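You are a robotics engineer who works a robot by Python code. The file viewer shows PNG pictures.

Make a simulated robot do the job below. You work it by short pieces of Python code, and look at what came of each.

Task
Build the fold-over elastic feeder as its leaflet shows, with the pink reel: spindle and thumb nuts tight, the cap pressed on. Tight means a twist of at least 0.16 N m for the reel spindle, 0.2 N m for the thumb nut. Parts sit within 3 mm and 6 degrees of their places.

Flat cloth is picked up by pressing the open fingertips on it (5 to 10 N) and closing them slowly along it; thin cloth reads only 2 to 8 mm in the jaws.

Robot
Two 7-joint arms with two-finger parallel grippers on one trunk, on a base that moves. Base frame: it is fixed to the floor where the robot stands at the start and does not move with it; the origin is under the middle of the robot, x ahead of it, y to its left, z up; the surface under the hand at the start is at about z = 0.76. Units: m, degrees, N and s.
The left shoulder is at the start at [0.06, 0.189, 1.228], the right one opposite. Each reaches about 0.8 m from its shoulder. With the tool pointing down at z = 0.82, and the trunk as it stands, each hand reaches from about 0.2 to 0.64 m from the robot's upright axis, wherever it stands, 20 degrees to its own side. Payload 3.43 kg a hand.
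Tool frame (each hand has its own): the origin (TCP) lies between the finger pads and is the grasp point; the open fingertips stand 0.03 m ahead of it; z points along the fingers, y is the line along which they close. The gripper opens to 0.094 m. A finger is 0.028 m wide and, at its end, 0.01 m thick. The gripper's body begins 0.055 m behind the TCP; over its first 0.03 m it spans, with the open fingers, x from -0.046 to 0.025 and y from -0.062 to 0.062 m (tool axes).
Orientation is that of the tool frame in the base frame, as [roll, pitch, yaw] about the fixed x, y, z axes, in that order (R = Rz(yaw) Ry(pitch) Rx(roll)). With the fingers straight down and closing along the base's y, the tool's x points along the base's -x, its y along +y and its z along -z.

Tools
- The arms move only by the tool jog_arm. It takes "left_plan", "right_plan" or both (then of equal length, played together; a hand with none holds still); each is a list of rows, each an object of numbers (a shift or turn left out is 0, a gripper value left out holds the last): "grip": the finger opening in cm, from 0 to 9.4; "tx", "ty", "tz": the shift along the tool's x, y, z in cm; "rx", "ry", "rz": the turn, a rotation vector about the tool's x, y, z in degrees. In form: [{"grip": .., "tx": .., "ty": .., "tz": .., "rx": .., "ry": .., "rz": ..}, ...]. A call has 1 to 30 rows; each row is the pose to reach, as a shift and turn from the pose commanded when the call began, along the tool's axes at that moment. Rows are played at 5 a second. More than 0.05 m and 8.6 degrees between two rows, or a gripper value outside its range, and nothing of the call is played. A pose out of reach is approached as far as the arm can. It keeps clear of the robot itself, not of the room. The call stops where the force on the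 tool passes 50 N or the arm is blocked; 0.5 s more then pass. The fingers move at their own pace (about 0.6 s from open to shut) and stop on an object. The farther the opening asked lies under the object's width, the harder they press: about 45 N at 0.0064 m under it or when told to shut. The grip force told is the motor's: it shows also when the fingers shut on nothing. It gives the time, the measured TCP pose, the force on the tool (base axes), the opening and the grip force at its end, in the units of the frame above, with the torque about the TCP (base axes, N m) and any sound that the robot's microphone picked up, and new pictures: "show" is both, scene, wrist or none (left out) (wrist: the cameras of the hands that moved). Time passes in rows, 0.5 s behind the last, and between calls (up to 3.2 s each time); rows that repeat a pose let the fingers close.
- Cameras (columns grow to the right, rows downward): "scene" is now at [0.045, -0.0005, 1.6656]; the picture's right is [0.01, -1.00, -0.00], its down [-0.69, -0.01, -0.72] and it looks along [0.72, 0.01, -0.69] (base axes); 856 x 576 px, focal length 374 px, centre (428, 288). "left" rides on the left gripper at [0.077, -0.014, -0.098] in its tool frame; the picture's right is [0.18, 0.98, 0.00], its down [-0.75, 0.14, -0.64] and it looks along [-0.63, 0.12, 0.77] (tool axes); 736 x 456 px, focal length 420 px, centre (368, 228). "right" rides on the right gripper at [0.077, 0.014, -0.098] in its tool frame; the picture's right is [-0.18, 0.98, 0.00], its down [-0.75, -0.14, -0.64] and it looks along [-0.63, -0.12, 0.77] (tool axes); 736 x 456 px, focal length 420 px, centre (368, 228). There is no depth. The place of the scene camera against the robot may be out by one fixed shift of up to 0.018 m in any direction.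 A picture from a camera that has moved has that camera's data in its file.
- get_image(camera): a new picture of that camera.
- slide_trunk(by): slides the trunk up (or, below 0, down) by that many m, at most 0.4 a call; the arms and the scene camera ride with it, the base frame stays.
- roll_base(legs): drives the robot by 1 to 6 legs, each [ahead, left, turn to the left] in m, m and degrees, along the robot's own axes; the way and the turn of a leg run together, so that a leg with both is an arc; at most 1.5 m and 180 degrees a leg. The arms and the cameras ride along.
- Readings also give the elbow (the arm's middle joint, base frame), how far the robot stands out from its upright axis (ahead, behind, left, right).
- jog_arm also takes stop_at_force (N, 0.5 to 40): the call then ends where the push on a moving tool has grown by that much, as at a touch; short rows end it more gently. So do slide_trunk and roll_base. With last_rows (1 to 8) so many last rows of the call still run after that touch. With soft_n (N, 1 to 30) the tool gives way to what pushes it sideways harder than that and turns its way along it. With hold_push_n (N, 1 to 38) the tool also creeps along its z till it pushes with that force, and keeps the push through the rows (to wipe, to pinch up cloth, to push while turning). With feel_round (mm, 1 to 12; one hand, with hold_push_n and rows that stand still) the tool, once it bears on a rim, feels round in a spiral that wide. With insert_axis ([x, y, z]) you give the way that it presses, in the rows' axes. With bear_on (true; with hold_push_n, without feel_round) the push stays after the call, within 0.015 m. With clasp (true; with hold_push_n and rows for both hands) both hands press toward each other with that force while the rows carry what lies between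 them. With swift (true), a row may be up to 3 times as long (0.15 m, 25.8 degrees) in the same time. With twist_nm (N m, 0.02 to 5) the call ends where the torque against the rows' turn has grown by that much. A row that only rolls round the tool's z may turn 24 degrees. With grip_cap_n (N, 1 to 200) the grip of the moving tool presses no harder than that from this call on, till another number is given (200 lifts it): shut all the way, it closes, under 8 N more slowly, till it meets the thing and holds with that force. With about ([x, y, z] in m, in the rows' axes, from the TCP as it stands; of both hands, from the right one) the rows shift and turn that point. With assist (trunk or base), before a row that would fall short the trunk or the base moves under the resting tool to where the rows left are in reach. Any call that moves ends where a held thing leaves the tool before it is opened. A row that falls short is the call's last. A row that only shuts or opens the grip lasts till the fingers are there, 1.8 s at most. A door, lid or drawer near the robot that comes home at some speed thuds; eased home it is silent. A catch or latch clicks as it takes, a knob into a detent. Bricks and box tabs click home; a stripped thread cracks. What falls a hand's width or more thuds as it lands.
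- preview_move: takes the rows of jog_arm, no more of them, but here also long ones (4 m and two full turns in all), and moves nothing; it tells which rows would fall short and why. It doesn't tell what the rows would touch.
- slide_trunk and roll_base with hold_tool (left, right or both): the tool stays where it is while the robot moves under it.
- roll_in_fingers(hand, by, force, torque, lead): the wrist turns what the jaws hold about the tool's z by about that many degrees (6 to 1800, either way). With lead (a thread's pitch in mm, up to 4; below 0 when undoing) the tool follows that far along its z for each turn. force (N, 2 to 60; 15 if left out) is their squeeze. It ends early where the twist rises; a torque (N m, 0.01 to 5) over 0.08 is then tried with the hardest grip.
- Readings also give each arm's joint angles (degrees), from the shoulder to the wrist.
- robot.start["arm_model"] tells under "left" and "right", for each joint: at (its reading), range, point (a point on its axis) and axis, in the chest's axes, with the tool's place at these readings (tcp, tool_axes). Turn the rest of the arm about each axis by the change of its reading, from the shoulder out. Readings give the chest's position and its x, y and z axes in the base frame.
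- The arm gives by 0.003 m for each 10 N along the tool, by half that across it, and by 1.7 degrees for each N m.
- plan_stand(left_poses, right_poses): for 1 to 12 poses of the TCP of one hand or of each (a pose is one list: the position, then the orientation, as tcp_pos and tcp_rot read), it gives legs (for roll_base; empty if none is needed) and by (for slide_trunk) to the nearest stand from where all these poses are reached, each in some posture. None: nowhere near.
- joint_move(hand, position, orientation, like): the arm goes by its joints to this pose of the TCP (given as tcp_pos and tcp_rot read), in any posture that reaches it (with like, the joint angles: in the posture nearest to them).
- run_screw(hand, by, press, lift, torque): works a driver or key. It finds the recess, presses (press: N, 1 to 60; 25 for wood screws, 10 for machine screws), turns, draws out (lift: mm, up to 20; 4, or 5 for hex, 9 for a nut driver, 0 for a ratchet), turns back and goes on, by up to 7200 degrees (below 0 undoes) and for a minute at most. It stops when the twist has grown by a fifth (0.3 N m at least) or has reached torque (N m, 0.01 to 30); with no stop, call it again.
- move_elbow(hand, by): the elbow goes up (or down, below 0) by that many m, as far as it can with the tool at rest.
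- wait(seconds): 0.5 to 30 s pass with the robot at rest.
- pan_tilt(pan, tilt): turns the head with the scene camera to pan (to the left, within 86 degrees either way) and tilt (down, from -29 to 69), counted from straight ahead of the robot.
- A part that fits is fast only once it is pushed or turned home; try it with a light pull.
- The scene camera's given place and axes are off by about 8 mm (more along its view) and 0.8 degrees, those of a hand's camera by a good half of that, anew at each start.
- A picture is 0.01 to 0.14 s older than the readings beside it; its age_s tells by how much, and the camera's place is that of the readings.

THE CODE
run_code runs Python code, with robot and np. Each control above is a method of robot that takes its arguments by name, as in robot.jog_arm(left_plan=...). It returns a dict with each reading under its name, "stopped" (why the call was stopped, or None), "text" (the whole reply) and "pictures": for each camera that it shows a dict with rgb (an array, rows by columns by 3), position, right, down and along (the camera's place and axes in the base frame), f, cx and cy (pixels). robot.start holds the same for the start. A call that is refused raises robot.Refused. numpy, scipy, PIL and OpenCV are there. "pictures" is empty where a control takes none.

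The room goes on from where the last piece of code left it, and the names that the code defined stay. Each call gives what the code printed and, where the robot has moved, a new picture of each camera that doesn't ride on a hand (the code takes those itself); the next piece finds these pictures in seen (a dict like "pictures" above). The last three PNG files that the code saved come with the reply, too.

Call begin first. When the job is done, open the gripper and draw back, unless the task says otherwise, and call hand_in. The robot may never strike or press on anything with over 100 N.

Request:
begin()

```text
The code runs in /workdir/runs/start0.
t: 0.0
left_tcp_pos: [0.3934, 0.1271, 1.0457]
left_tcp_rot: [179.9, -0.1, 180.0]
left_wrist_force: [0.0, 0.5, -0.5]
left_torque: [-0.01, 0.03, 0.01]
left_gripper_width: 0.094
left_grasp_force: 0.1
left_joint angles: [-10.5, 18.3, 23.2, 110.6, 0.0, 27.9, 10.5]
left_elbow: [0.2378, 0.1539, 1.4746]
right_tcp_pos: [0.3226, -0.4331, 1.064]
right_tcp_rot: [180.0, 0.0, -180.0]
right_wrist_force: [1.1, 0.3, 0.6]
right_torque: [0.01, 0.0, 0.01]
right_gripper_width: 0.0941
right_grasp_force: 0.1
right_joint angles: [43.0, 12.0, 33.5, 98.6, 0.0, 35.8, -43.0]
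right_elbow: [0.1822, -0.3079, 1.4692]
trunk travel left (down, up): [-0.8, 0.19]
robot x, y, heading: [-0.0008, -0.0012, 0.2]
stands out: [0.442, 0.23, 0.264, 0.495]
chest position: [0.0016, -0.0001, 1.228]
chest axes: [[1.0, 0.0, -0.0012], [0.0, 1.0, 0.0009], [0.0012, -0.0009, 1.0]]
head pan, tilt: [0.5, 43.7]
at 0 s; pictures: scene
```

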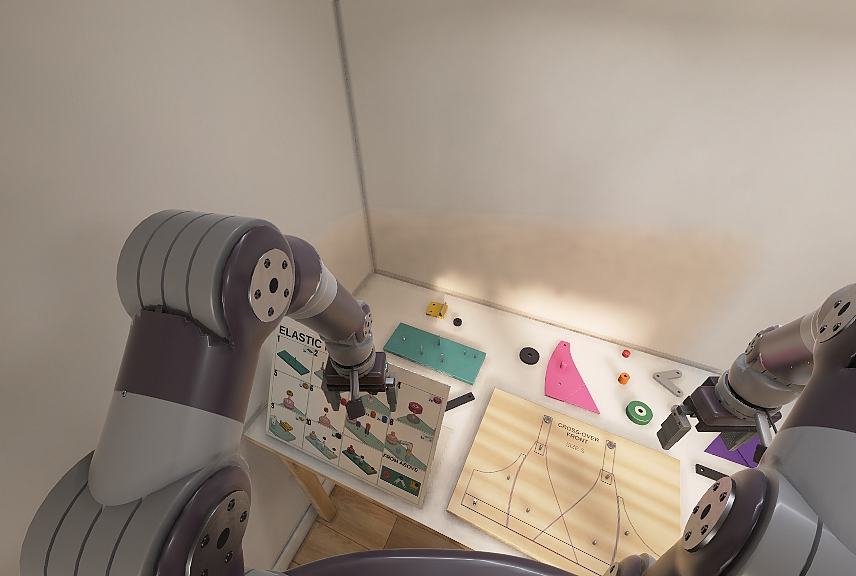

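```python
from PIL import Image
import os
print(robot.start.keys())
print(robot.start['arm_model'])
def save(p,name,scale=1,crop=None):
    im=Image.fromarray(p['rgb'] if isinstance(p,dict) else p)
    if crop: im=im.crop(crop)
    if scale!=1: im=im.resize((int(im.width*scale),int(im.height*scale)),Image.LANCZOS)
    im.save(name)
r=robot.get_image(camera='left'); print(r.keys()); print(r['text']); pl=r['pictures']['left']; save(pl,'l.png',1.5)
r=robot.get_image(camera='right'); pr=r['pictures']['right']; save(pr,'r.png',1.5)
r=robot.get_image(camera='scene'); ps=r['pictures']['scene']; save(ps,'s.png',2.5,(230,250,856,576))
print({k:v for k,v in ps.items() if k!='rgb'})
```

```text
dict_keys(['stopped', 'text', 't', 'left_tcp_pos', 'left_tcp_rot', 'left_wrist_force', 'left_torque', 'left_gripper_width', 'left_grasp_force', 'left_joint angles', 'left_elbow', 'right_tcp_pos', 'right_tcp_rot', 'right_wrist_force', 'right_torque', 'right_gripper_width', 'right_grasp_force', 'right_joint angles', 'right_elbow', 'trunk travel left (down, up)', 'robot x, y, heading', 'stands out', 'chest position', 'chest axes', 'head pan, tilt', 'pictures', 'arm_model'])
{'left': {'at': [-10.49, 18.26, 23.24, 110.6, -0.01, 27.9, 10.5], 'range': [[-129.0, 129.0], [-18.0, 155.0], [-26.0, 95.0], [2.0, 147.0], [-164.0, 164.0], [-115.0, 55.0], [-172.0, 172.0]], 'point': [[0.0586, 0.1898, -0.0997], [0.0585, 0.1899, 0.0003], [0.1072, 0.1809, 0.1511], [0.2361, 0.1571, 0.2473], [0.3061, 0.1441, 0.1871], [0.391, 0.1283, 0.0247], [0.3911, 0.1283, -0.0453]], 'axis': [[-0.0012, 0.0009, 1.0], [0.1821, 0.9833, -0.0006], [0.1821, 0.9833, -0.0006], [0.1821, 0.9833, -0.0006], [-0.4613, 0.086, 0.8831], [0.1823, 0.9833, -0.0005], [-0.0013, 0.0008, 1.0]], 'slides': [False, False, False, False, False, False, False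], 'tcp': [0.3912, 0.1282, -0.1803], 'tool_axes': [[-1.0, 0.0001, -0.0013], [0.0001, 1.0, -0.0008], [0.0013, -0.0008, -1.0]]}, 'right': {'at': [43.0, 11.98, 33.55, 98.62, 0.01, 35.81, -43.01], 'range': [[-129.0, 129.0], [-18.0, 155.0], [-26.0, 95.0], [2.0, 147.0], [-164.0, 164.0], [-115.0, 55.0], [-172.0, 172.0]], 'point': [[0.0586, -0.1879, -0.0994], [0.0585, -0.1878, 0.0006], [0.0824, -0.2101, 0.156], [0.1829, -0.3039, 0.2427], [0.2406, -0.3577, 0.1929], [0.3196, -0.4313, 0.044], [0.3197, -0.4314, -0.026]], 'axis': [[0.0012, -0.0009, -1.0], [0.682, 0.7313, 0.0002], [0.682, 0.7313, 0.0002], [0.682, 0.7313, 0.0002], [0.4293, -0.4002, -0.8097], [0.6821, 0.7313, 0.0003], [0.0018, -0.0013, -1.0]], 'slides': [False, False, False, False, False, False, False], 'tcp': [0.3199, -0.4315, -0.161], 'tool_axes': [[-1.0, 0.0, -0.0018], [0.0, 1.0, -0.0013], [0.0018, -0.0013, -1.0]]}}
dict_keys(['stopped', 'text', 'taken', 'pictures'])
taken
{'position': array([ 4.5000e-02, -5.0000e-04,  1.6656e+00]), 'right': array([ 8.6e-03, -1.0e+00, -9.0e-04]), 'down': array([-0.692 , -0.0053, -0.7219]), 'along': array([ 0.7219,  0.0068, -0.692 ]), 'f': 374.0, 'cx': 428.0, 'cy': 288.0, 'age_s': 0.027}
at 0 s; pictures: l.png, r.png, s.png
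```

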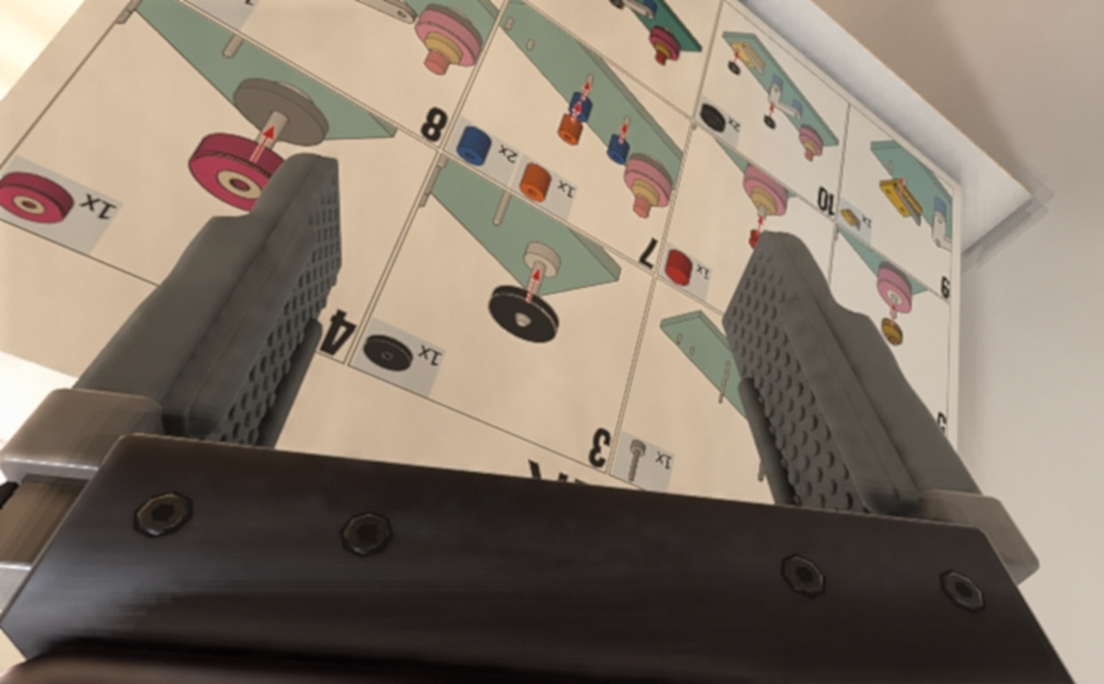

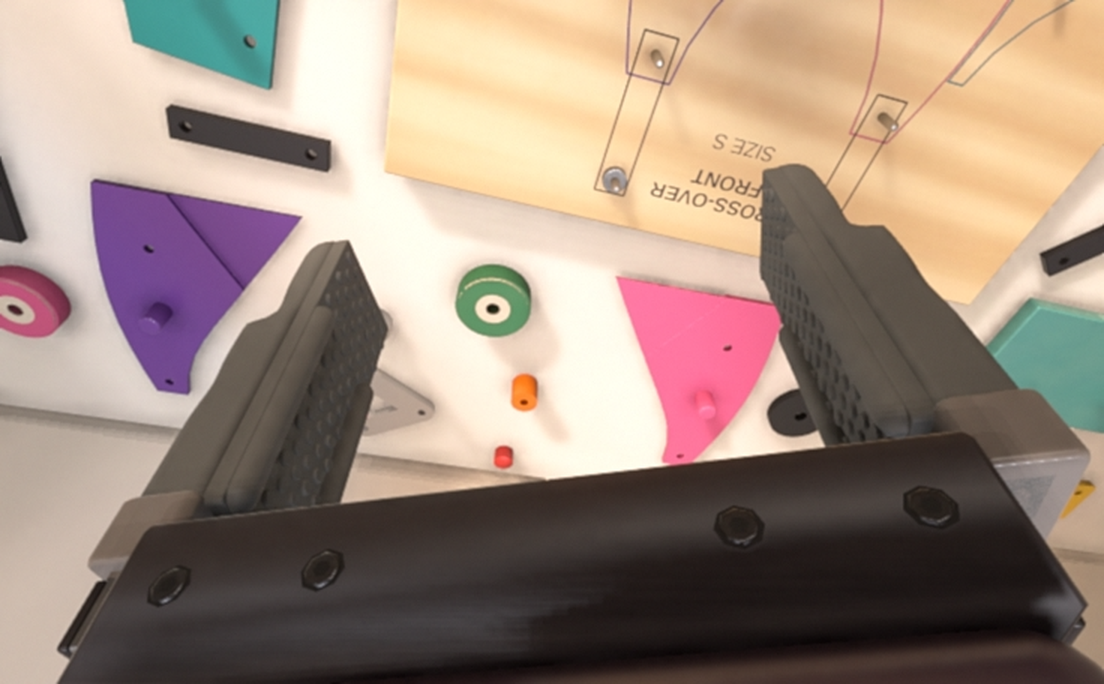

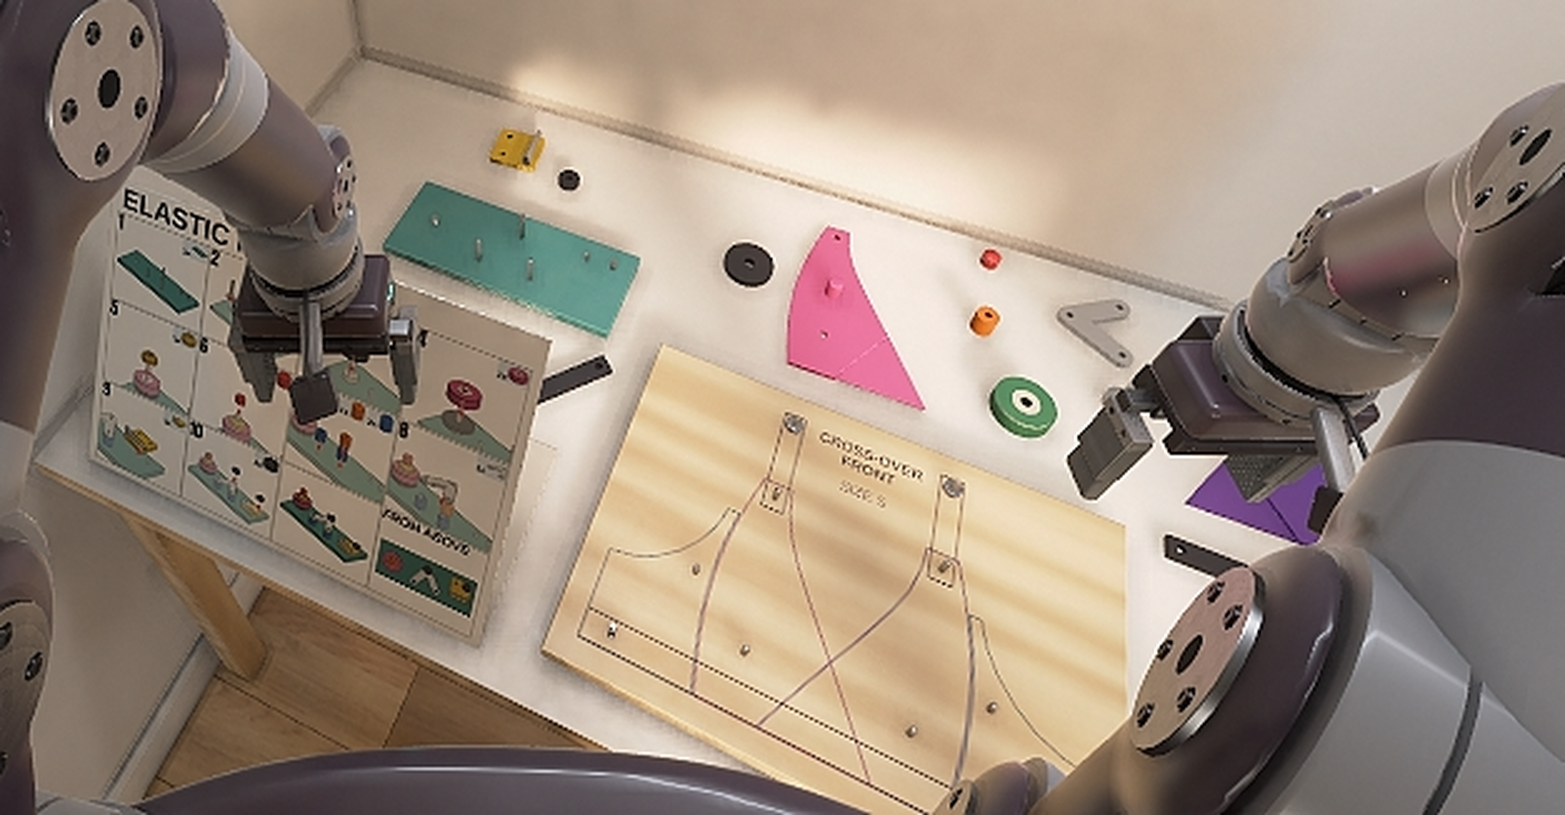

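```python
from scipy.spatial.transform import Rotation as Rot
import cv2, json, pickle
S={'last':robot.start}
def upd(r):
    if 'left_tcp_pos' in r: S['last']=r
    return r
def Rm(rpy): return Rot.from_euler('xyz',rpy,degrees=True).as_matrix()
def rpy(R): return Rot.from_matrix(R).as_euler('xyz',degrees=True)
def pose(h):
    r=S['last']; return np.array(r[h+'_tcp_pos'],float),Rm(r[h+'_tcp_rot'])
def ray(p,u,v):
    d=p['along']+p['right']*(u-p['cx'])/p['f']+p['down']*(v-p['cy'])/p['f']
    return np.array(p['position']),d/np.linalg.norm(d)
def onz(p,u,v,z):
    o,d=ray(p,u,v); return o+d*(z-o[2])/d[2]
def proj(p,X):
    d=np.asarray(X,float)-p['position']; z=d@p['along']
    return np.array([p['cx']+p['f']*(d@p['right'])/z,p['cy']+p['f']*(d@p['down'])/z]).T
def tri(obs):
    A=np.zeros((3,3));b=np.zeros(3)
    for p,u,v in obs:
        o,d=ray(p,u,v);M=np.eye(3)-np.outer(d,d);A+=M;b+=M@o
    X=np.linalg.solve(A,b)
    return X,[np.round(proj(p,X)-[u,v],1) for p,u,v in obs]
PICS={}
def snap(cam,name=None):
    p=robot.get_image(camera=cam)['pictures'][cam]
    if name: PICS[name]=p
    return p
np.set_printoptions(precision=4,suppress=True,linewidth=160)
PICS['l0']=pl;PICS['r0']=pr;PICS['s0']=ps
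r=upd(robot.pan_tilt(pan=-35,tilt=55)); PICS['s1']=r['pictures']['scene']; save(PICS['s1'],'s1.png',1.7)
r=upd(robot.pan_tilt(pan=-70,tilt=55)); PICS['s2']=r['pictures']['scene']; save(PICS['s2'],'s2.png',1.7)
r=upd(robot.pan_tilt(pan=10,tilt=60)); PICS['s3']=r['pictures']['scene']; save(PICS['s3'],'s3.png',1.7)
print(r['text'])
```

```text
t: 4.8
left_tcp_pos: [0.3935, 0.1272, 1.046]
left_tcp_rot: [179.9, -0.1, 180.0]
left_wrist_force: [-0.3, -0.1, 0.4]
left_torque: [-0.01, 0.02, 0.0]
left_gripper_width: 0.094
left_grasp_force: 0.1
left_joint angles: [-10.5, 18.3, 23.2, 110.6, -0.1, 28.1, 10.6]
left_elbow: [0.2378, 0.1539, 1.4746]
right_tcp_pos: [0.3226, -0.433, 1.0639]
right_tcp_rot: [179.9, -0.1, -180.0]
right_wrist_force: [-0.6, 1.0, -0.2]
right_torque: [-0.03, 0.01, -0.05]
right_gripper_width: 0.0941
right_grasp_force: 0.0
right_joint angles: [43.0, 12.0, 33.5, 98.6, 0.0, 35.9, -43.0]
right_elbow: [0.1822, -0.3079, 1.4692]
trunk travel left (down, up): [-0.8, 0.19]
robot x, y, heading: [-0.0008, -0.0012, 0.2]
stands out: [0.442, 0.23, 0.264, 0.495]
chest position: [0.0016, -0.0002, 1.228]
chest axes: [[1.0, 0.0, -0.0012], [0.0, 1.0, 0.0009], [0.0012, -0.0009, 1.0]]
head pan, tilt: [9.9, 60.0]
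at 5 s; pictures: scene, s1.png, s2.png, s3.png
```

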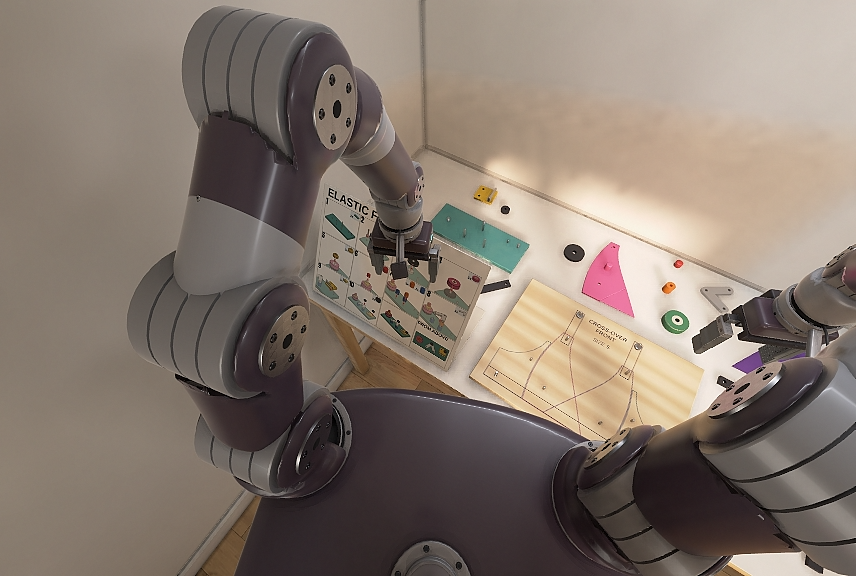

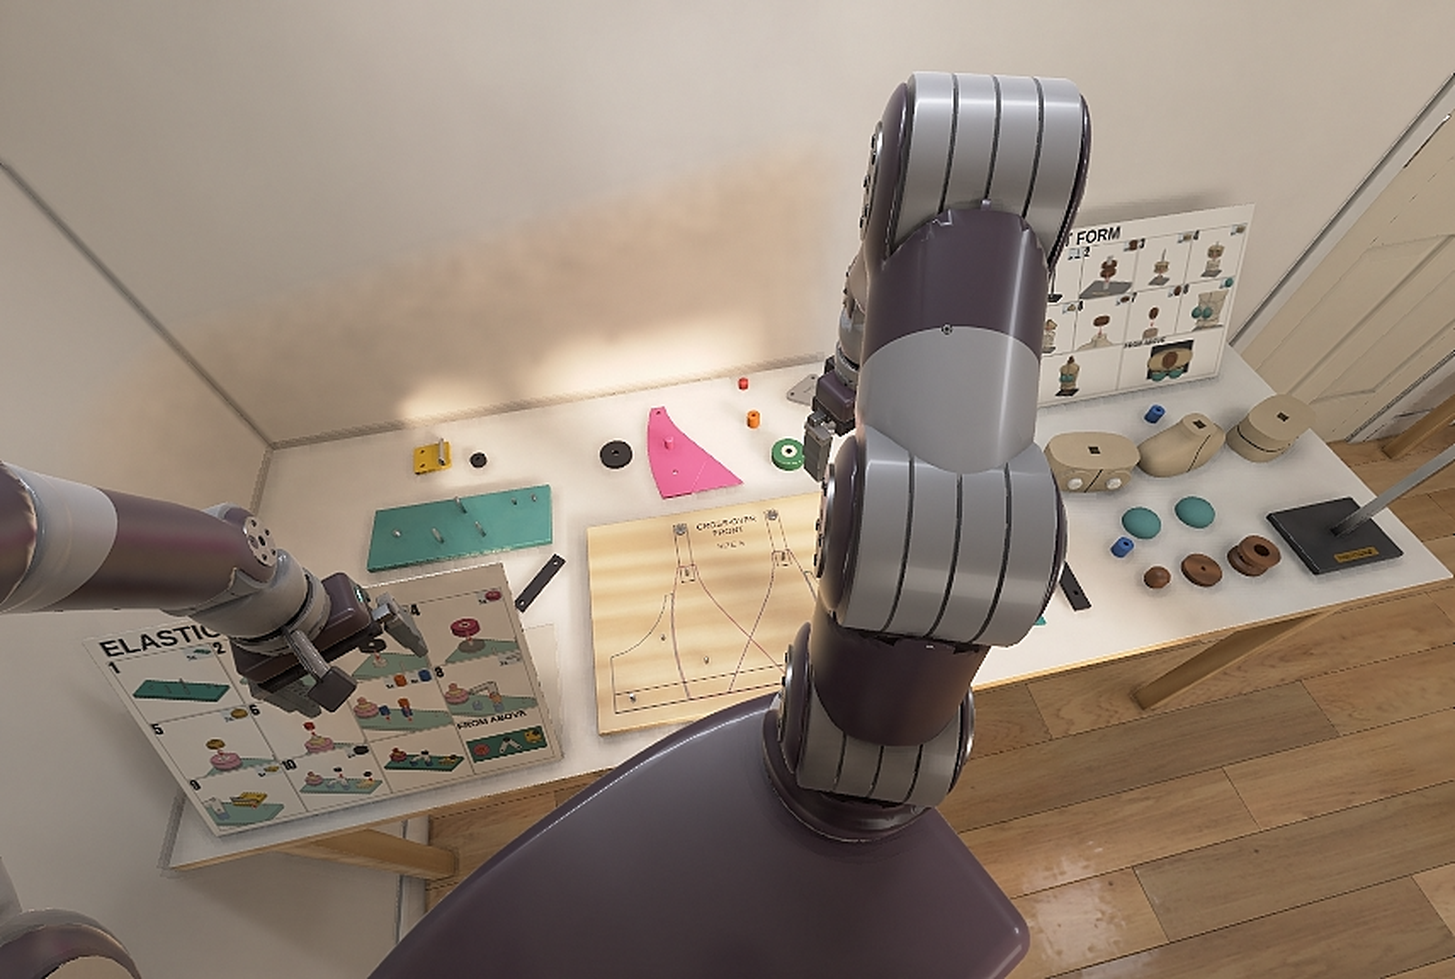

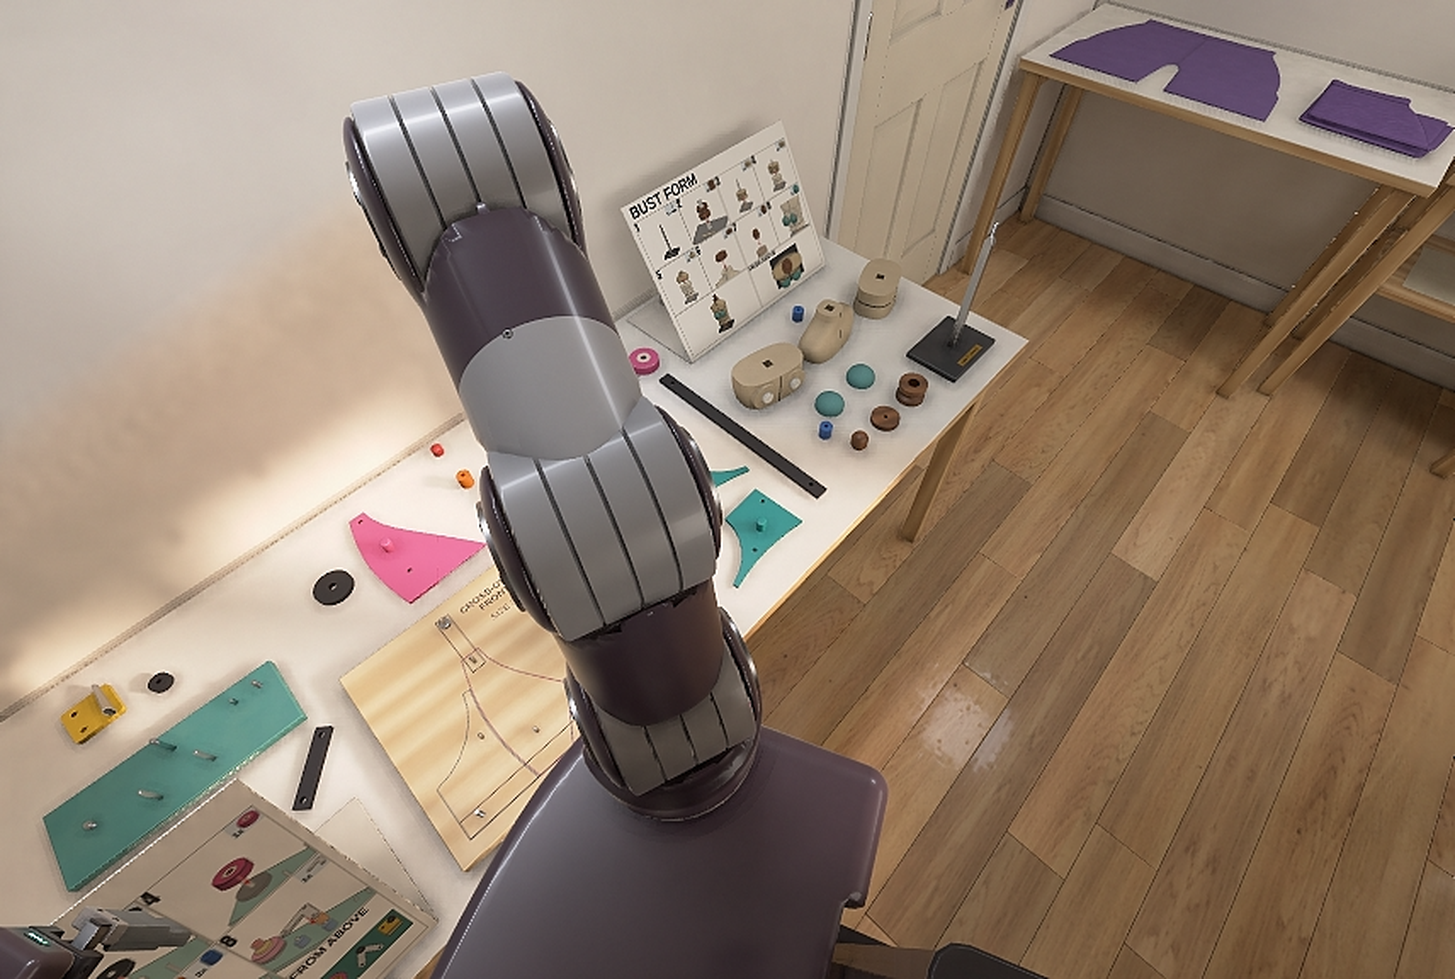

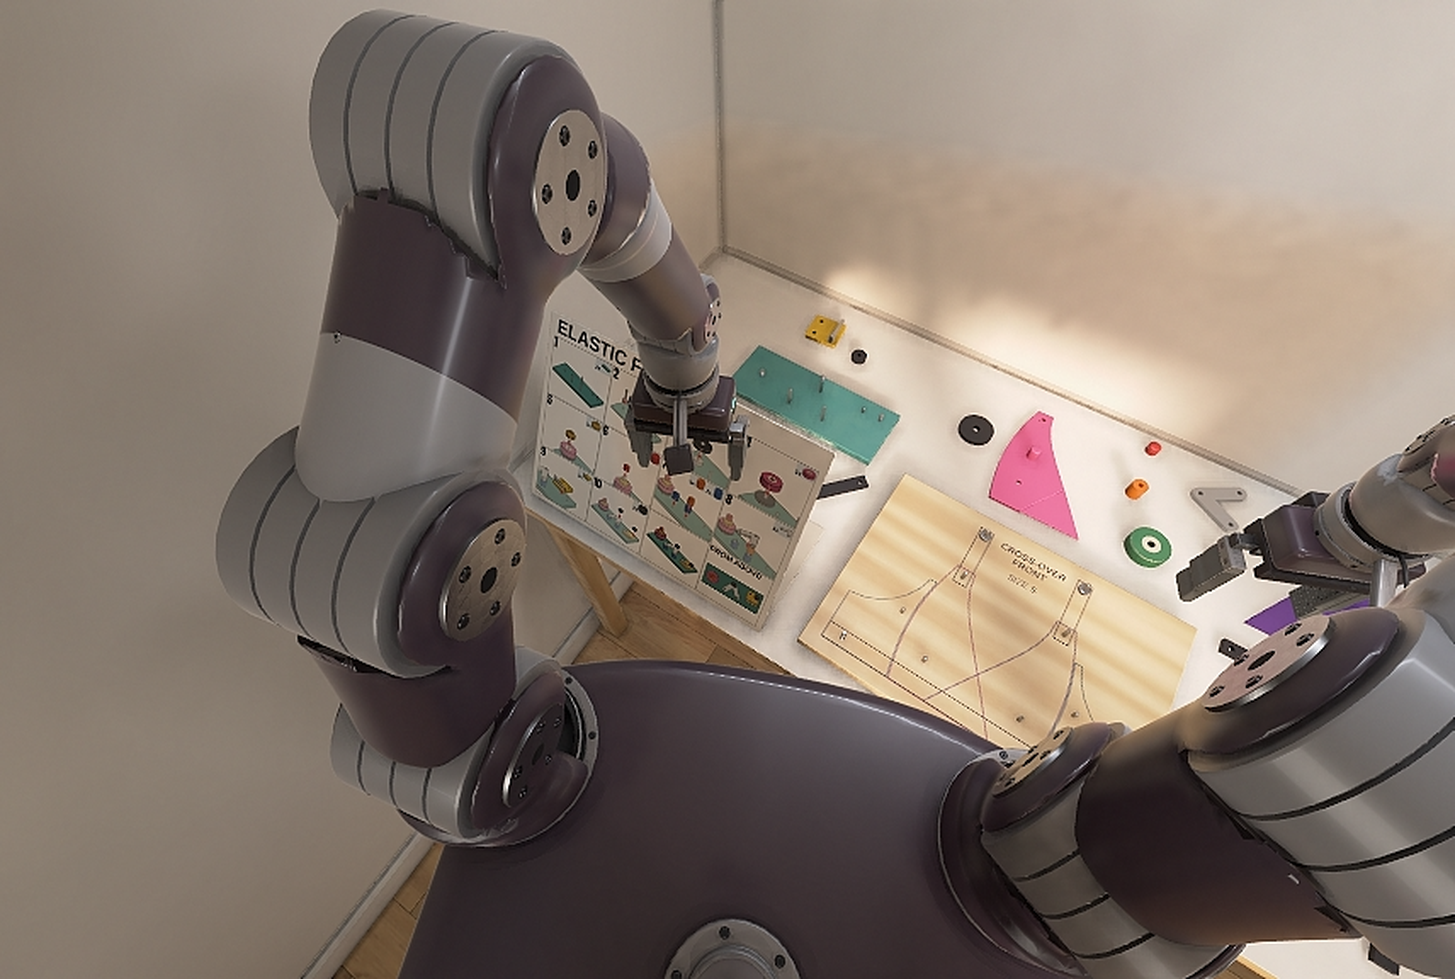

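```python
def ortho(p,x0,x1,y0,y1,z,res=0.001,ang=0,org=(0,0)):
    # image rows: u (ahead) decreasing downward; columns: v (left) decreasing rightward; frame turned by ang
    us=np.arange(x1,x0,-res);vs=np.arange(y1,y0,-res)
    U,V=np.meshgrid(us,vs,indexing='ij')
    c,s=np.cos(np.radians(ang)),np.sin(np.radians(ang))
    X=np.stack([org[0]+c*U-s*V,org[1]+s*U+c*V,np.full_like(U,z)],-1)
    d=X-p['position'];zz=d@p['along']
    mx=(p['cx']+p['f']*(d@p['right'])/zz).astype(np.float32);my=(p['cy']+p['f']*(d@p['down'])/zz).astype(np.float32)
    mx[zz<=0]=-10
    return cv2.remap(np.ascontiguousarray(p['rgb']),mx,my,cv2.INTER_CUBIC)
p=PICS['s1']
for nm,(u,v) in dict(cornerBL=(272,447),cornerFL=(165,868),cornerFR=(1452,572),plateTL=(376,511),plateTR=(551,486),plateBR=(552,543),plateBL=(367,568),leafBL=(220,836),leafBR=(563,757),boardTL=(587,528),boardBL=(600,735),blue1=(1155,414),blue2=(1122,548),disc=(616,454),nut=(478,460),folder=(433,458),cap=(743,384),orange=(753,420),green=(788,454)).items():
    print(nm,onz(p,u/1.7,v/1.7,0.76))
print('pink',onz(PICS['s2'],645/1.7,362/1.7,0.77))
# leaflet features: scene <-> left cam
print(tri([(PICS['s0'],230+463/2.5,250+388/2.5),(pl,240/1.5,185/1.5)]))
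print(tri([(PICS['s0'],230+519/2.5,250+376/2.5),(pl,33/1.5,200/1.5)]))
print(tri([(PICS['s0'],230+284/2.5,250+380/2.5),(pl,678/1.5,267/1.5)]))
print(tri([(PICS['s0'],230+271/2.5,250+465/2.5),(pl,712/1.5,117/1.5)]))
print(tri([(PICS['s0'],230+990/2.5,250+258/2.5),(pr,503/1.5,457/1.5)]))
print(tri([(PICS['s0'],230+1027/2.5,250+403/2.5),(pr,493/1.5,309/1.5)]))
```

```text
cornerBL [1.0631 0.2042 0.76  ]
cornerFL [0.4552 0.4643 0.76  ]
cornerFR [-0.2568 -1.2419  0.76  ]
plateTL [0.8205 0.0954 0.76  ]
plateTR [ 0.6997 -0.1651  0.76  ]
plateBR [ 0.5969 -0.1166  0.76  ]
plateBL [0.7223 0.1405 0.76  ]
leafBL [0.4539 0.4033 0.76  ]
leafBR [0.294  0.0159 0.76  ]
boardTL [ 0.5897 -0.1759  0.76  ]
boardBL [ 0.2906 -0.0373  0.76  ]
blue1 [ 0.205  -1.1541  0.76  ]
blue2 [ 0.0652 -0.8579  0.76  ]
disc [ 0.6967 -0.29    0.76  ]
nut [ 0.8243 -0.085   0.76  ]
folder [ 0.874  -0.0219  0.76  ]
cap [ 0.706 -0.574  0.76 ]
orange [ 0.6213 -0.5355  0.76  ]
green [ 0.5218 -0.5391  0.76  ]
pink [ 0.4383 -0.8887  0.77  ]
(array([0.4284, 0.0295, 0.9588]), [array([0.1, 2.3]), array([-0.2,  9.6])])
(array([ 0.4268, -0.0161,  0.9847]), [array([0.2, 1.5]), array([0.8, 7.1])])
(array([0.4577, 0.1901, 0.9171]), [array([-0.9,  2.1]), array([-3.8,  6.4])])
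(array([0.3959, 0.1912, 0.8953]), [array([0.4, 0.2]), array([1.2, 1.1])])
(array([ 0.6842, -0.5511,  0.7921]), [array([-1.9,  2.1]), array([-3. ,  5.1])])
(array([ 0.4908, -0.5063,  0.8263]), [array([-0.5,  1.6]), array([-0.9,  3.9])])
at 5 s; pictures: none, as the robot has not moved
```

```python
def rows_to(h,P,R=None,step=0.03,astep=6.0,grip=None,n=None,hold=0,frm=None):
    p0,R0=frm if frm is not None else pose(h)
    if R is None: R=R0
    d=R0.T@(np.asarray(P,float)-p0); rv=Rot.from_matrix(R0.T@R).as_rotvec(degrees=True)
    if n is None: n=int(max(1,np.ceil(np.linalg.norm(d)/step),np.ceil(np.linalg.norm(rv)/astep)))
    rows=[]
    for i in list(range(1,n+1))+[n]*hold:
        s=i/n
        row=dict(tx=float(d[0]*s*100),ty=float(d[1]*s*100),tz=float(d[2]*s*100),rx=float(rv[0]*s),ry=float(rv[1]*s),rz=float(rv[2]*s))
        if grip is not None: row['grip']=float(grip)
        rows.append(row)
    return rows
def brief(r,h):
    extra=[l for l in r['text'].split('\n') if not any(l.startswith(k) for k in ['t:','left_','right_','trunk travel','robot x','stands out','chest','head pan'])]
    print(h,'t',r.get('t'),'pos',r[h+'_tcp_pos'],'rot',r[h+'_tcp_rot'],'F',r[h+'_wrist_force'],'T',r[h+'_torque'],'w',r[h+'_gripper_width'],'gf',r[h+'_grasp_force'],'| stop:',r['stopped'],'|',' ; '.join(extra))
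def jog(h,rows,quiet=False,**kw):
    r=upd(robot.jog_arm(**{h+'_plan':rows},**kw))
    if not quiet or r['stopped']: brief(r,h)
    return r
def go(h,P,R=None,step=0.03,astep=6.0,grip=None,hold=0,quiet=False,**kw):
    p0,R0=pose(h)
    if R is None: R=R0
    P=np.asarray(P,float)
    rows=rows_to(h,P,R,step,astep,grip,hold=hold)
    if len(rows)>30:
        k=int(np.ceil(len(rows)/28))
        rv=Rot.from_matrix(R0.T@R).as_rotvec()
        for j in range(1,k):
            r=jog(h,rows_to(h,p0+(P-p0)*j/k,R0@Rot.from_rotvec(rv*j/k).as_matrix(),step,astep,grip),quiet=True,**kw)
            if r['stopped']: return r
        rows=rows_to(h,P,R,step,astep,grip,hold=hold)
    return jog(h,rows,quiet=quiet,**kw)
def prev(h,P,R=None):
    r=robot.preview_move(**{h+'_plan':rows_to(h,P,R,n=10)}); print(r['text']); return r
CAM={'left':dict(pos=np.array([0.077,-0.014,-0.098]),R=np.array([[0.18,0.98,0],[-0.75,0.14,-0.64],[-0.63,0.12,0.77]]).T),
     'right':dict(pos=np.array([0.077,0.014,-0.098]),R=np.array([[-0.18,0.98,0],[-0.75,-0.14,-0.64],[-0.63,-0.12,0.77]]).T)}
for h,p in (('left',pl),('right',pr)):
    P0=np.array(robot.start[h+'_tcp_pos']);R0=Rm(robot.start[h+'_tcp_rot'])
    print(h,R0.T@(p['position']-P0),R0.T@p['right'],R0.T@p['down'],R0.T@p['along'])
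TA=-22.65
def Rdown(yaw,tilt=0):
    # yaw: heading to which the hand camera looks (0 = base x); tilt>0 leans the fingers towards that heading
    return Rot.from_euler('z',yaw,degrees=True).as_matrix()@Rot.from_euler('y',-tilt,degrees=True).as_matrix()@np.diag([-1.,1,-1])
def saveW(p,name,scale=1.5,crop=None):
    im=Image.fromarray(p['rgb'])
    if crop: im=im.crop(crop)
    im=im.rotate(180)
    im.resize((int(im.width*scale),int(im.height*scale)),Image.LANCZOS).save(name)
r=go('left',[0.39,0.127,1.12])
prev('left',[0.33,0.2,1.12],Rdown(-30,10))
```

```text
left [ 0.0764 -0.0159 -0.0981] [0.1814 0.9834 0.0007] [-0.7541  0.1395 -0.6418] [-0.6312  0.116   0.7669]
right [ 0.0768  0.0139 -0.0982] [-0.1845  0.9828 -0.0004] [-0.7544 -0.1418 -0.641 ] [-0.6299 -0.1179  0.7677]
left t 5.9 pos [0.3894, 0.1276, 1.119] rot [179.9, -0.1, 180.0] F [-0.4, 0.4, 0.6] T [-0.02, 0.0, -0.02] w 0.094 gf 0.1 | stop: None | left joints allow a turn about the tool's z of: [180.0, -160.0]
every row is in reach
at 6 s; pictures: scene
```

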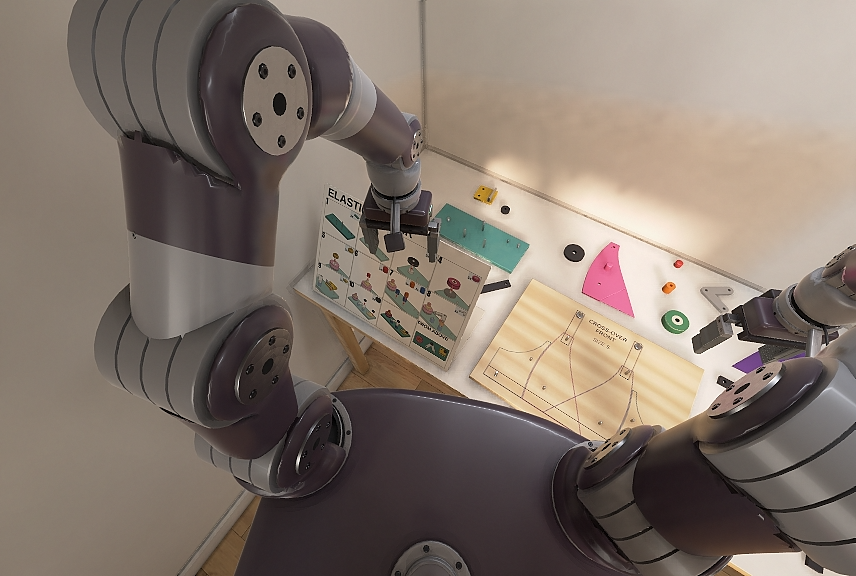

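```python
r=go('left',[0.31,0.22,1.10],Rdown(-16,5))
r=go('left',[0.30,0.22,1.03],Rdown(-16,12))
p=snap('left','lf1'); saveW(p,'a.png',2)
```

```text
left t 8.0 pos [0.3102, 0.219, 1.1015] rot [-179.8, 5.1, 164.2] F [-0.5, 0.7, -1.0] T [-0.01, -0.04, 0.0] w 0.094 gf 0.1 | stop: None | left joints allow a turn about the tool's z of: [140.0, -200.0]
left t 9.1 pos [0.2989, 0.2201, 1.0306] rot [179.7, 11.8, 163.6] F [0.5, -0.4, 0.8] T [-0.06, -0.04, 0.0] w 0.094 gf 0.0 | stop: None | left joints allow a turn about the tool's z of: [110.0, -340.0]
at 9 s; pictures: scene, a.png
```

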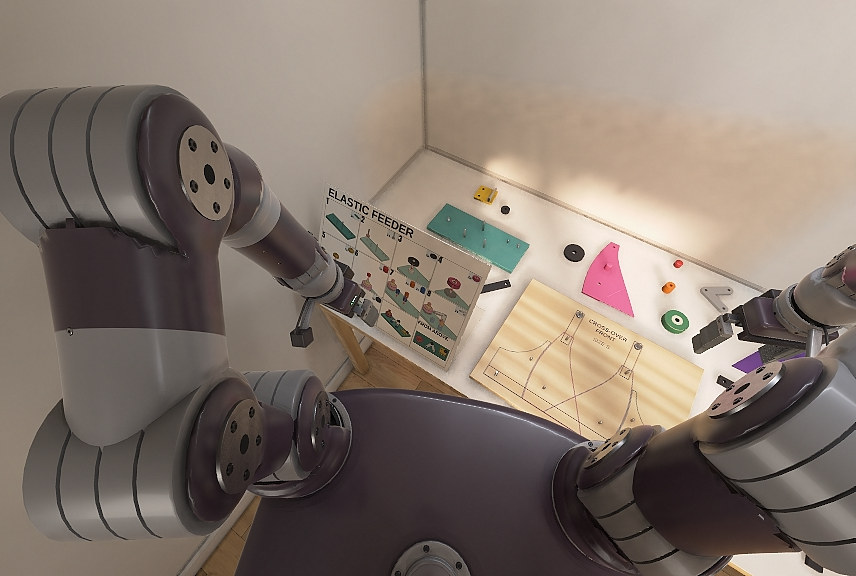

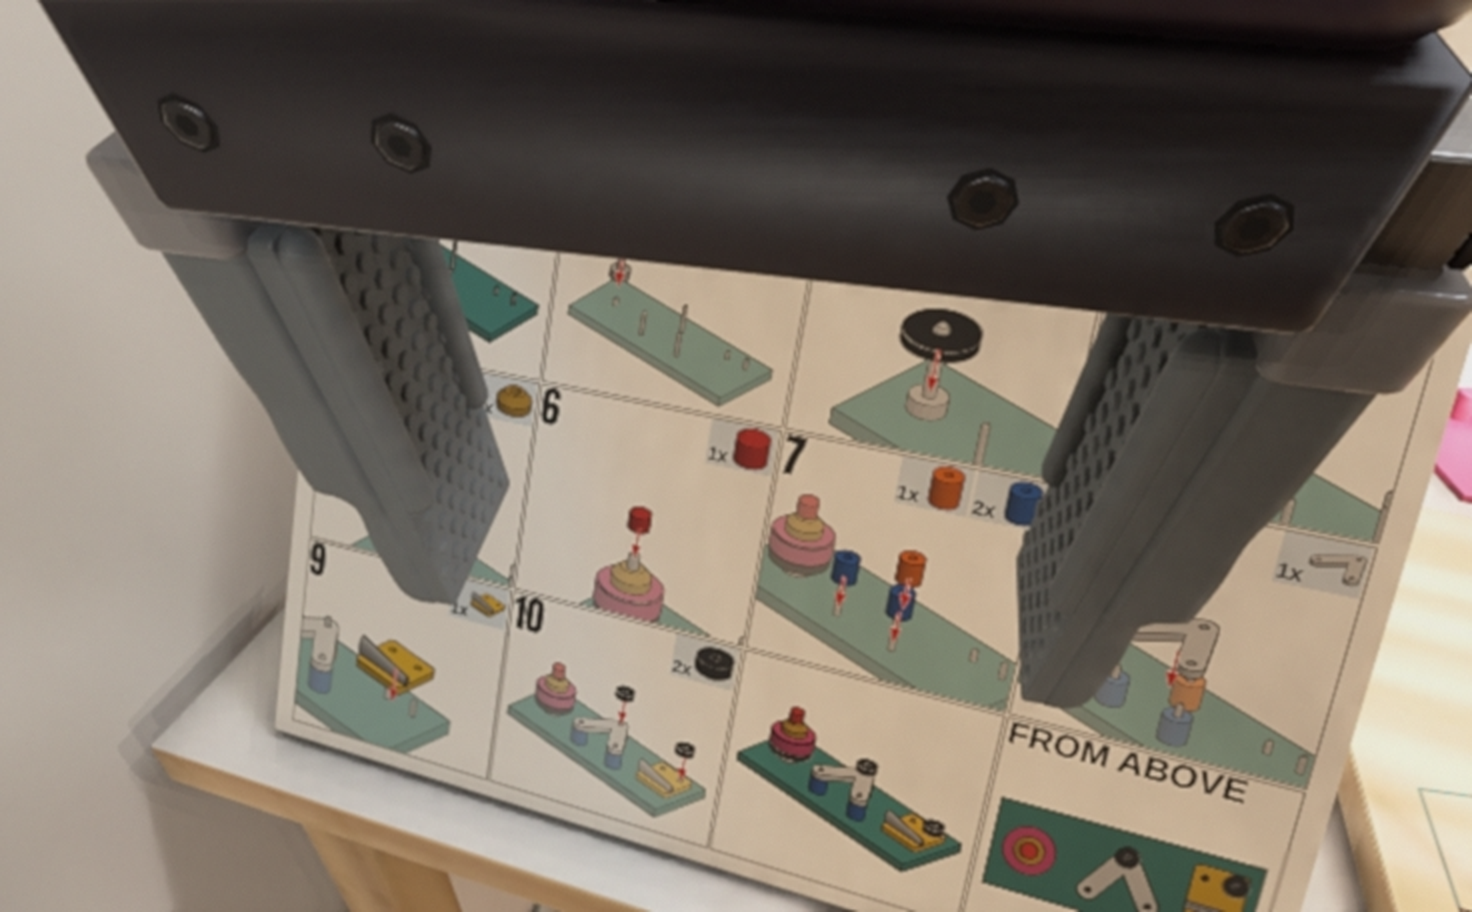

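```python
def W(u,v,scale=2,crop=(0,0,736,456)):
    # pixel in rotated, scaled picture -> raw pixel
    return crop[2]-u/scale-0.5, crop[3]-v/scale-0.5
lf1=PICS['lf1']
pts=[]
for a,b in [((752,449),(678,267)),((946,487),(535,182)),((714,663),(712,117)),((941,329),(523,320)),((619,270),(735,420)),((797,716),(662,57))]:
    X,e=tri([(lf1,*W(*a)),(pl,b[0]/1.5,b[1]/1.5)]);print(X,e);pts.append(X)
print(S['last']['text'])
```

```text
[0.4549 0.1926 0.9138] [array([-0.4, -0.5]), array([0.4, 0.6])]
[0.4265 0.1251 0.9152] [array([-0.7, -0.6]), array([0.7, 0.9])]
[0.4139 0.209  0.8387] [array([-0.7, -0.7]), array([0.6, 0.9])]
[0.458  0.1267 0.9626] [array([-0.4, -0.4]), array([0.5, 0.6])]
[0.51   0.2356 0.955 ] [array([-7.3, -8.5]), array([ 8.2, 10.4])]
[0.3935 0.1785 0.8297] [array([-0.3, -0.3]), array([0.3, 0.4])]
t: 9.1
left_tcp_pos: [0.2989, 0.2201, 1.0306]
left_tcp_rot: [179.7, 11.8, 163.6]
left_wrist_force: [0.5, -0.4, 0.8]
left_torque: [-0.06, -0.04, 0.0]
left_gripper_width: 0.094
left_grasp_force: 0.0
left_joint angles: [12.3, -15.3, 56.4, 121.3, 37.9, 8.9, -65.7]
left_elbow: [0.1439, 0.2072, 1.4788]
right_tcp_pos: [0.323, -0.4328, 1.0656]
right_tcp_rot: [179.9, 0.0, -180.0]
right_wrist_force: [0.7, -0.4, 0.6]
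right_torque: [-0.02, -0.02, 0.01]
right_gripper_width: 0.0941
right_grasp_force: 0.1
right_joint angles: [43.0, 12.1, 33.5, 98.5, 0.0, 35.9, -42.9]
right_elbow: [0.1822, -0.3079, 1.4692]
left joints allow a turn about the tool's z of: [110.0, -340.0]
trunk travel left (down, up): [-0.8, 0.19]
robot x, y, heading: [-0.0008, -0.0012, 0.2]
stands out: [0.377, 0.23, 0.288, 0.495]
chest position: [-0.0, -0.0006, 1.2271]
chest axes: [[1.0, -0.0001, -0.0001], [0.0001, 1.0, 0.0006], [0.0001, -0.0006, 1.0]]
head pan, tilt: [9.9, 60.0]
at 9 s; pictures: none, as the robot has not moved
```

```python
Pp=np.array([pts[i] for i in (0,1,2,3,5)]);c0=Pp.mean(0)
n=np.linalg.svd(Pp-c0)[2][2]; n*=np.sign(n[2]); print(c0,n,np.degrees(np.arctan2(-n[1],-n[0])),np.degrees(np.arcsin(n[2])))
ex=np.cross([0,0,1],n);ex/=np.linalg.norm(ex);ey=np.cross(n,ex);print(ex,ey)
LF=dict(c=c0,n=n,ex=ex,ey=ey)
def plane_img(p,c,ex,ey,a0,a1,b0,b1,res):
    A,B=np.meshgrid(np.arange(a0,a1,res),np.arange(b1,b0,-res))
    X=c+A[...,None]*ex+B[...,None]*ey
    d=X-p['position'];zz=d@p['along']
    mx=(p['cx']+p['f']*(d@p['right'])/zz).astype(np.float32);my=(p['cy']+p['f']*(d@p['down'])/zz).astype(np.float32)
    mx[zz<=0]=-10
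    return cv2.remap(np.ascontiguousarray(p['rgb']),mx,my,cv2.INTER_CUBIC)
save(plane_img(lf1,c0,ex,ey,-0.25,0.25,-0.18,0.18,0.0004),'a.png')
save(plane_img(seen['scene'],c0,ex,ey,-0.25,0.25,-0.18,0.18,0.0004),'b.png')
```

```text
[0.4294 0.1664 0.892 ] [-0.7848  0.3471  0.5134] -23.86210200550147 30.89269561107398
[-0.4045 -0.9145  0.    ] [ 0.4695 -0.2077  0.8581]
at 9 s; pictures: a.png, b.png
```

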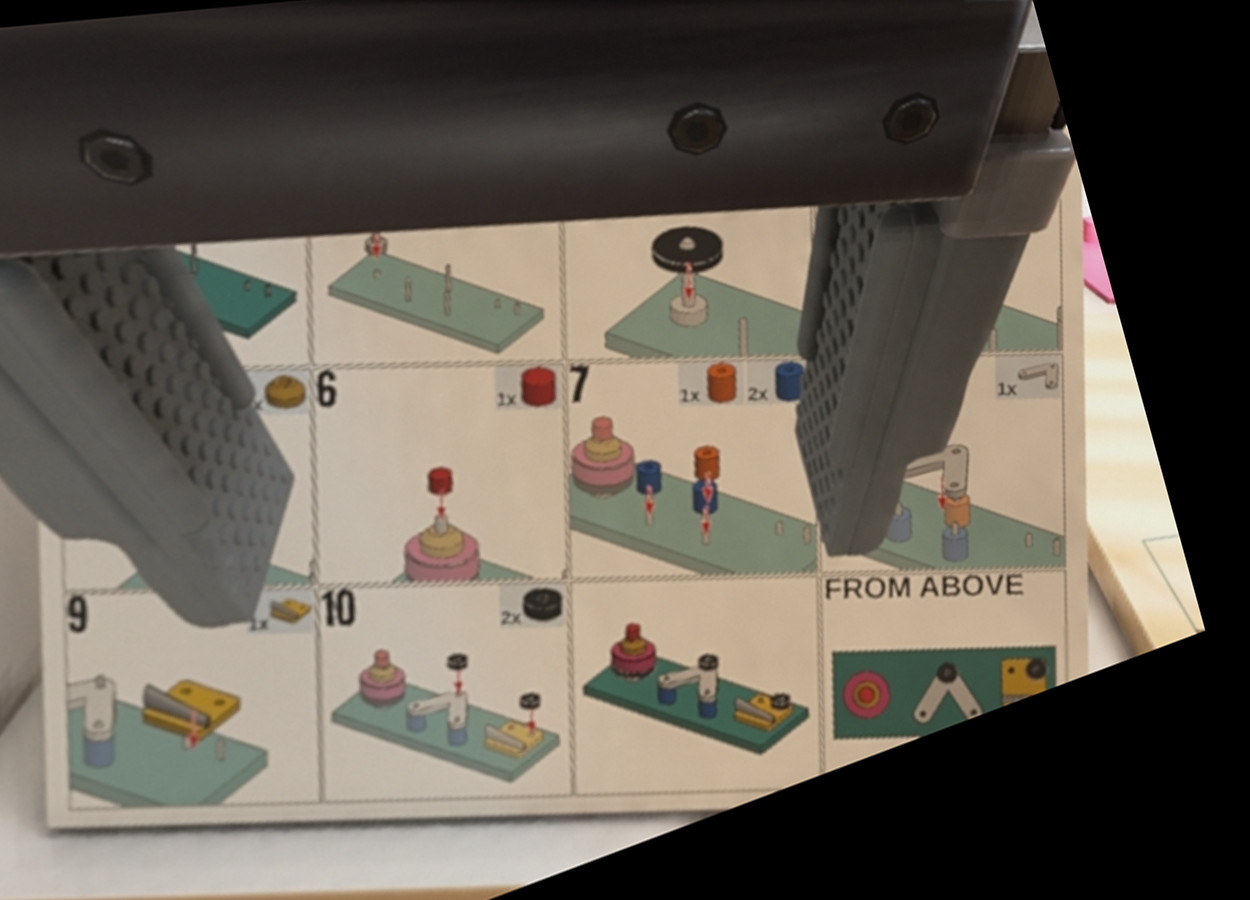

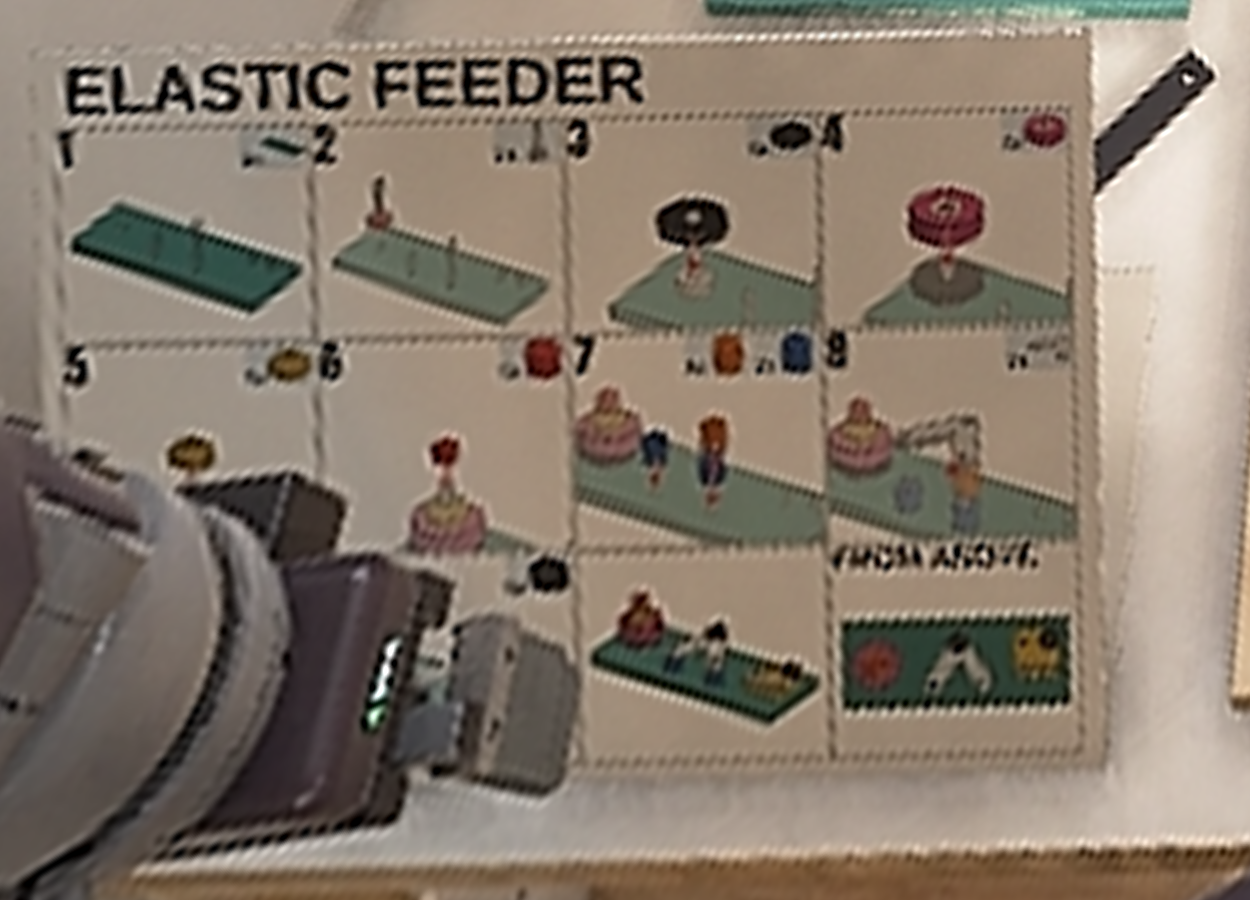

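```python
CAM={'left':dict(pos=np.array([0.0768,-0.014,-0.098]),R=np.array([[0.1814,0.9834,0.0007],[-0.7541,0.1395,-0.6418],[-0.6312,0.116,0.7669]]).T),
     'right':dict(pos=np.array([0.0768,0.0139,-0.0982]),R=np.array([[-0.1845,0.9828,-0.0004],[-0.7544,-0.1418,-0.641],[-0.6299,-0.1179,0.7677]]).T)}
def aim(h,X,R,dist,uv=(368,130)):
    d=R@CAM[h]['R']@np.array([(uv[0]-368)/420,(uv[1]-228)/420,1]);d/=np.linalg.norm(d)
    return np.asarray(X)-d*dist-R@CAM[h]['pos']
def leafshot(a,b,name,dist=0.2,tilt=18,half=(0.075,0.06)):
    R=Rdown(-23,tilt);X=LF['c']+a*LF['ex']+b*LF['ey']
    P=aim('left',X,R,dist,uv=(355,125))
    tip=P+R@np.array([-0.014,0,0.03]); cl=(tip-LF['c'])@LF['n']
    print('clear',cl,P)
    assert cl>0.03
    go('left',P,R,stop_at_force=None) if False else go('left',P,R)
    p=snap('left',name)
    save(plane_img(p,LF['c'],LF['ex'],LF['ey'],a-half[0],a+half[0],b-half[1],b+half[1],0.00013),name+'.png')
leafshot(-0.074,0.09,'pa',0.205)
leafshot(-0.174,0.0,'pb',0.205)
leafshot(-0.174,-0.09,'pc',0.205)
```

```text
clear 0.041622850937435917 [0.4671 0.2341 1.0469]
left t 10.8 pos [0.4669, 0.2356, 1.0476] rot [-179.8, 18.2, 157.4] F [0.3, -0.9, -0.7] T [0.01, 0.01, -0.04] w 0.094 gf 0.1 | stop: None | left joints allow a turn about the tool's z of: [120.0, -250.0]
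clear 0.04162285093743579 [0.4653 0.3442 0.9697]
left t 12.8 pos [0.4675, 0.3438, 0.9679] rot [180.0, 17.9, 156.8] F [-0.7, 0.8, 0.2] T [0.05, -0.01, 0.03] w 0.094 gf 0.0 | stop: None | left joints allow a turn about the tool's z of: [100.0, -280.0]
clear 0.04162285093743581 [0.423  0.3629 0.8924]
left t 13.9 pos [0.4226, 0.3629, 0.894] rot [-179.9, 18.0, 156.7] F [0.2, -1.0, 0.9] T [0.04, -0.01, -0.01] w 0.094 gf 0.0 | stop: None | left joints allow a turn about the tool's z of: [80.0, -330.0]
at 14 s; pictures: scene, pa.png, pb.png, pc.png
```

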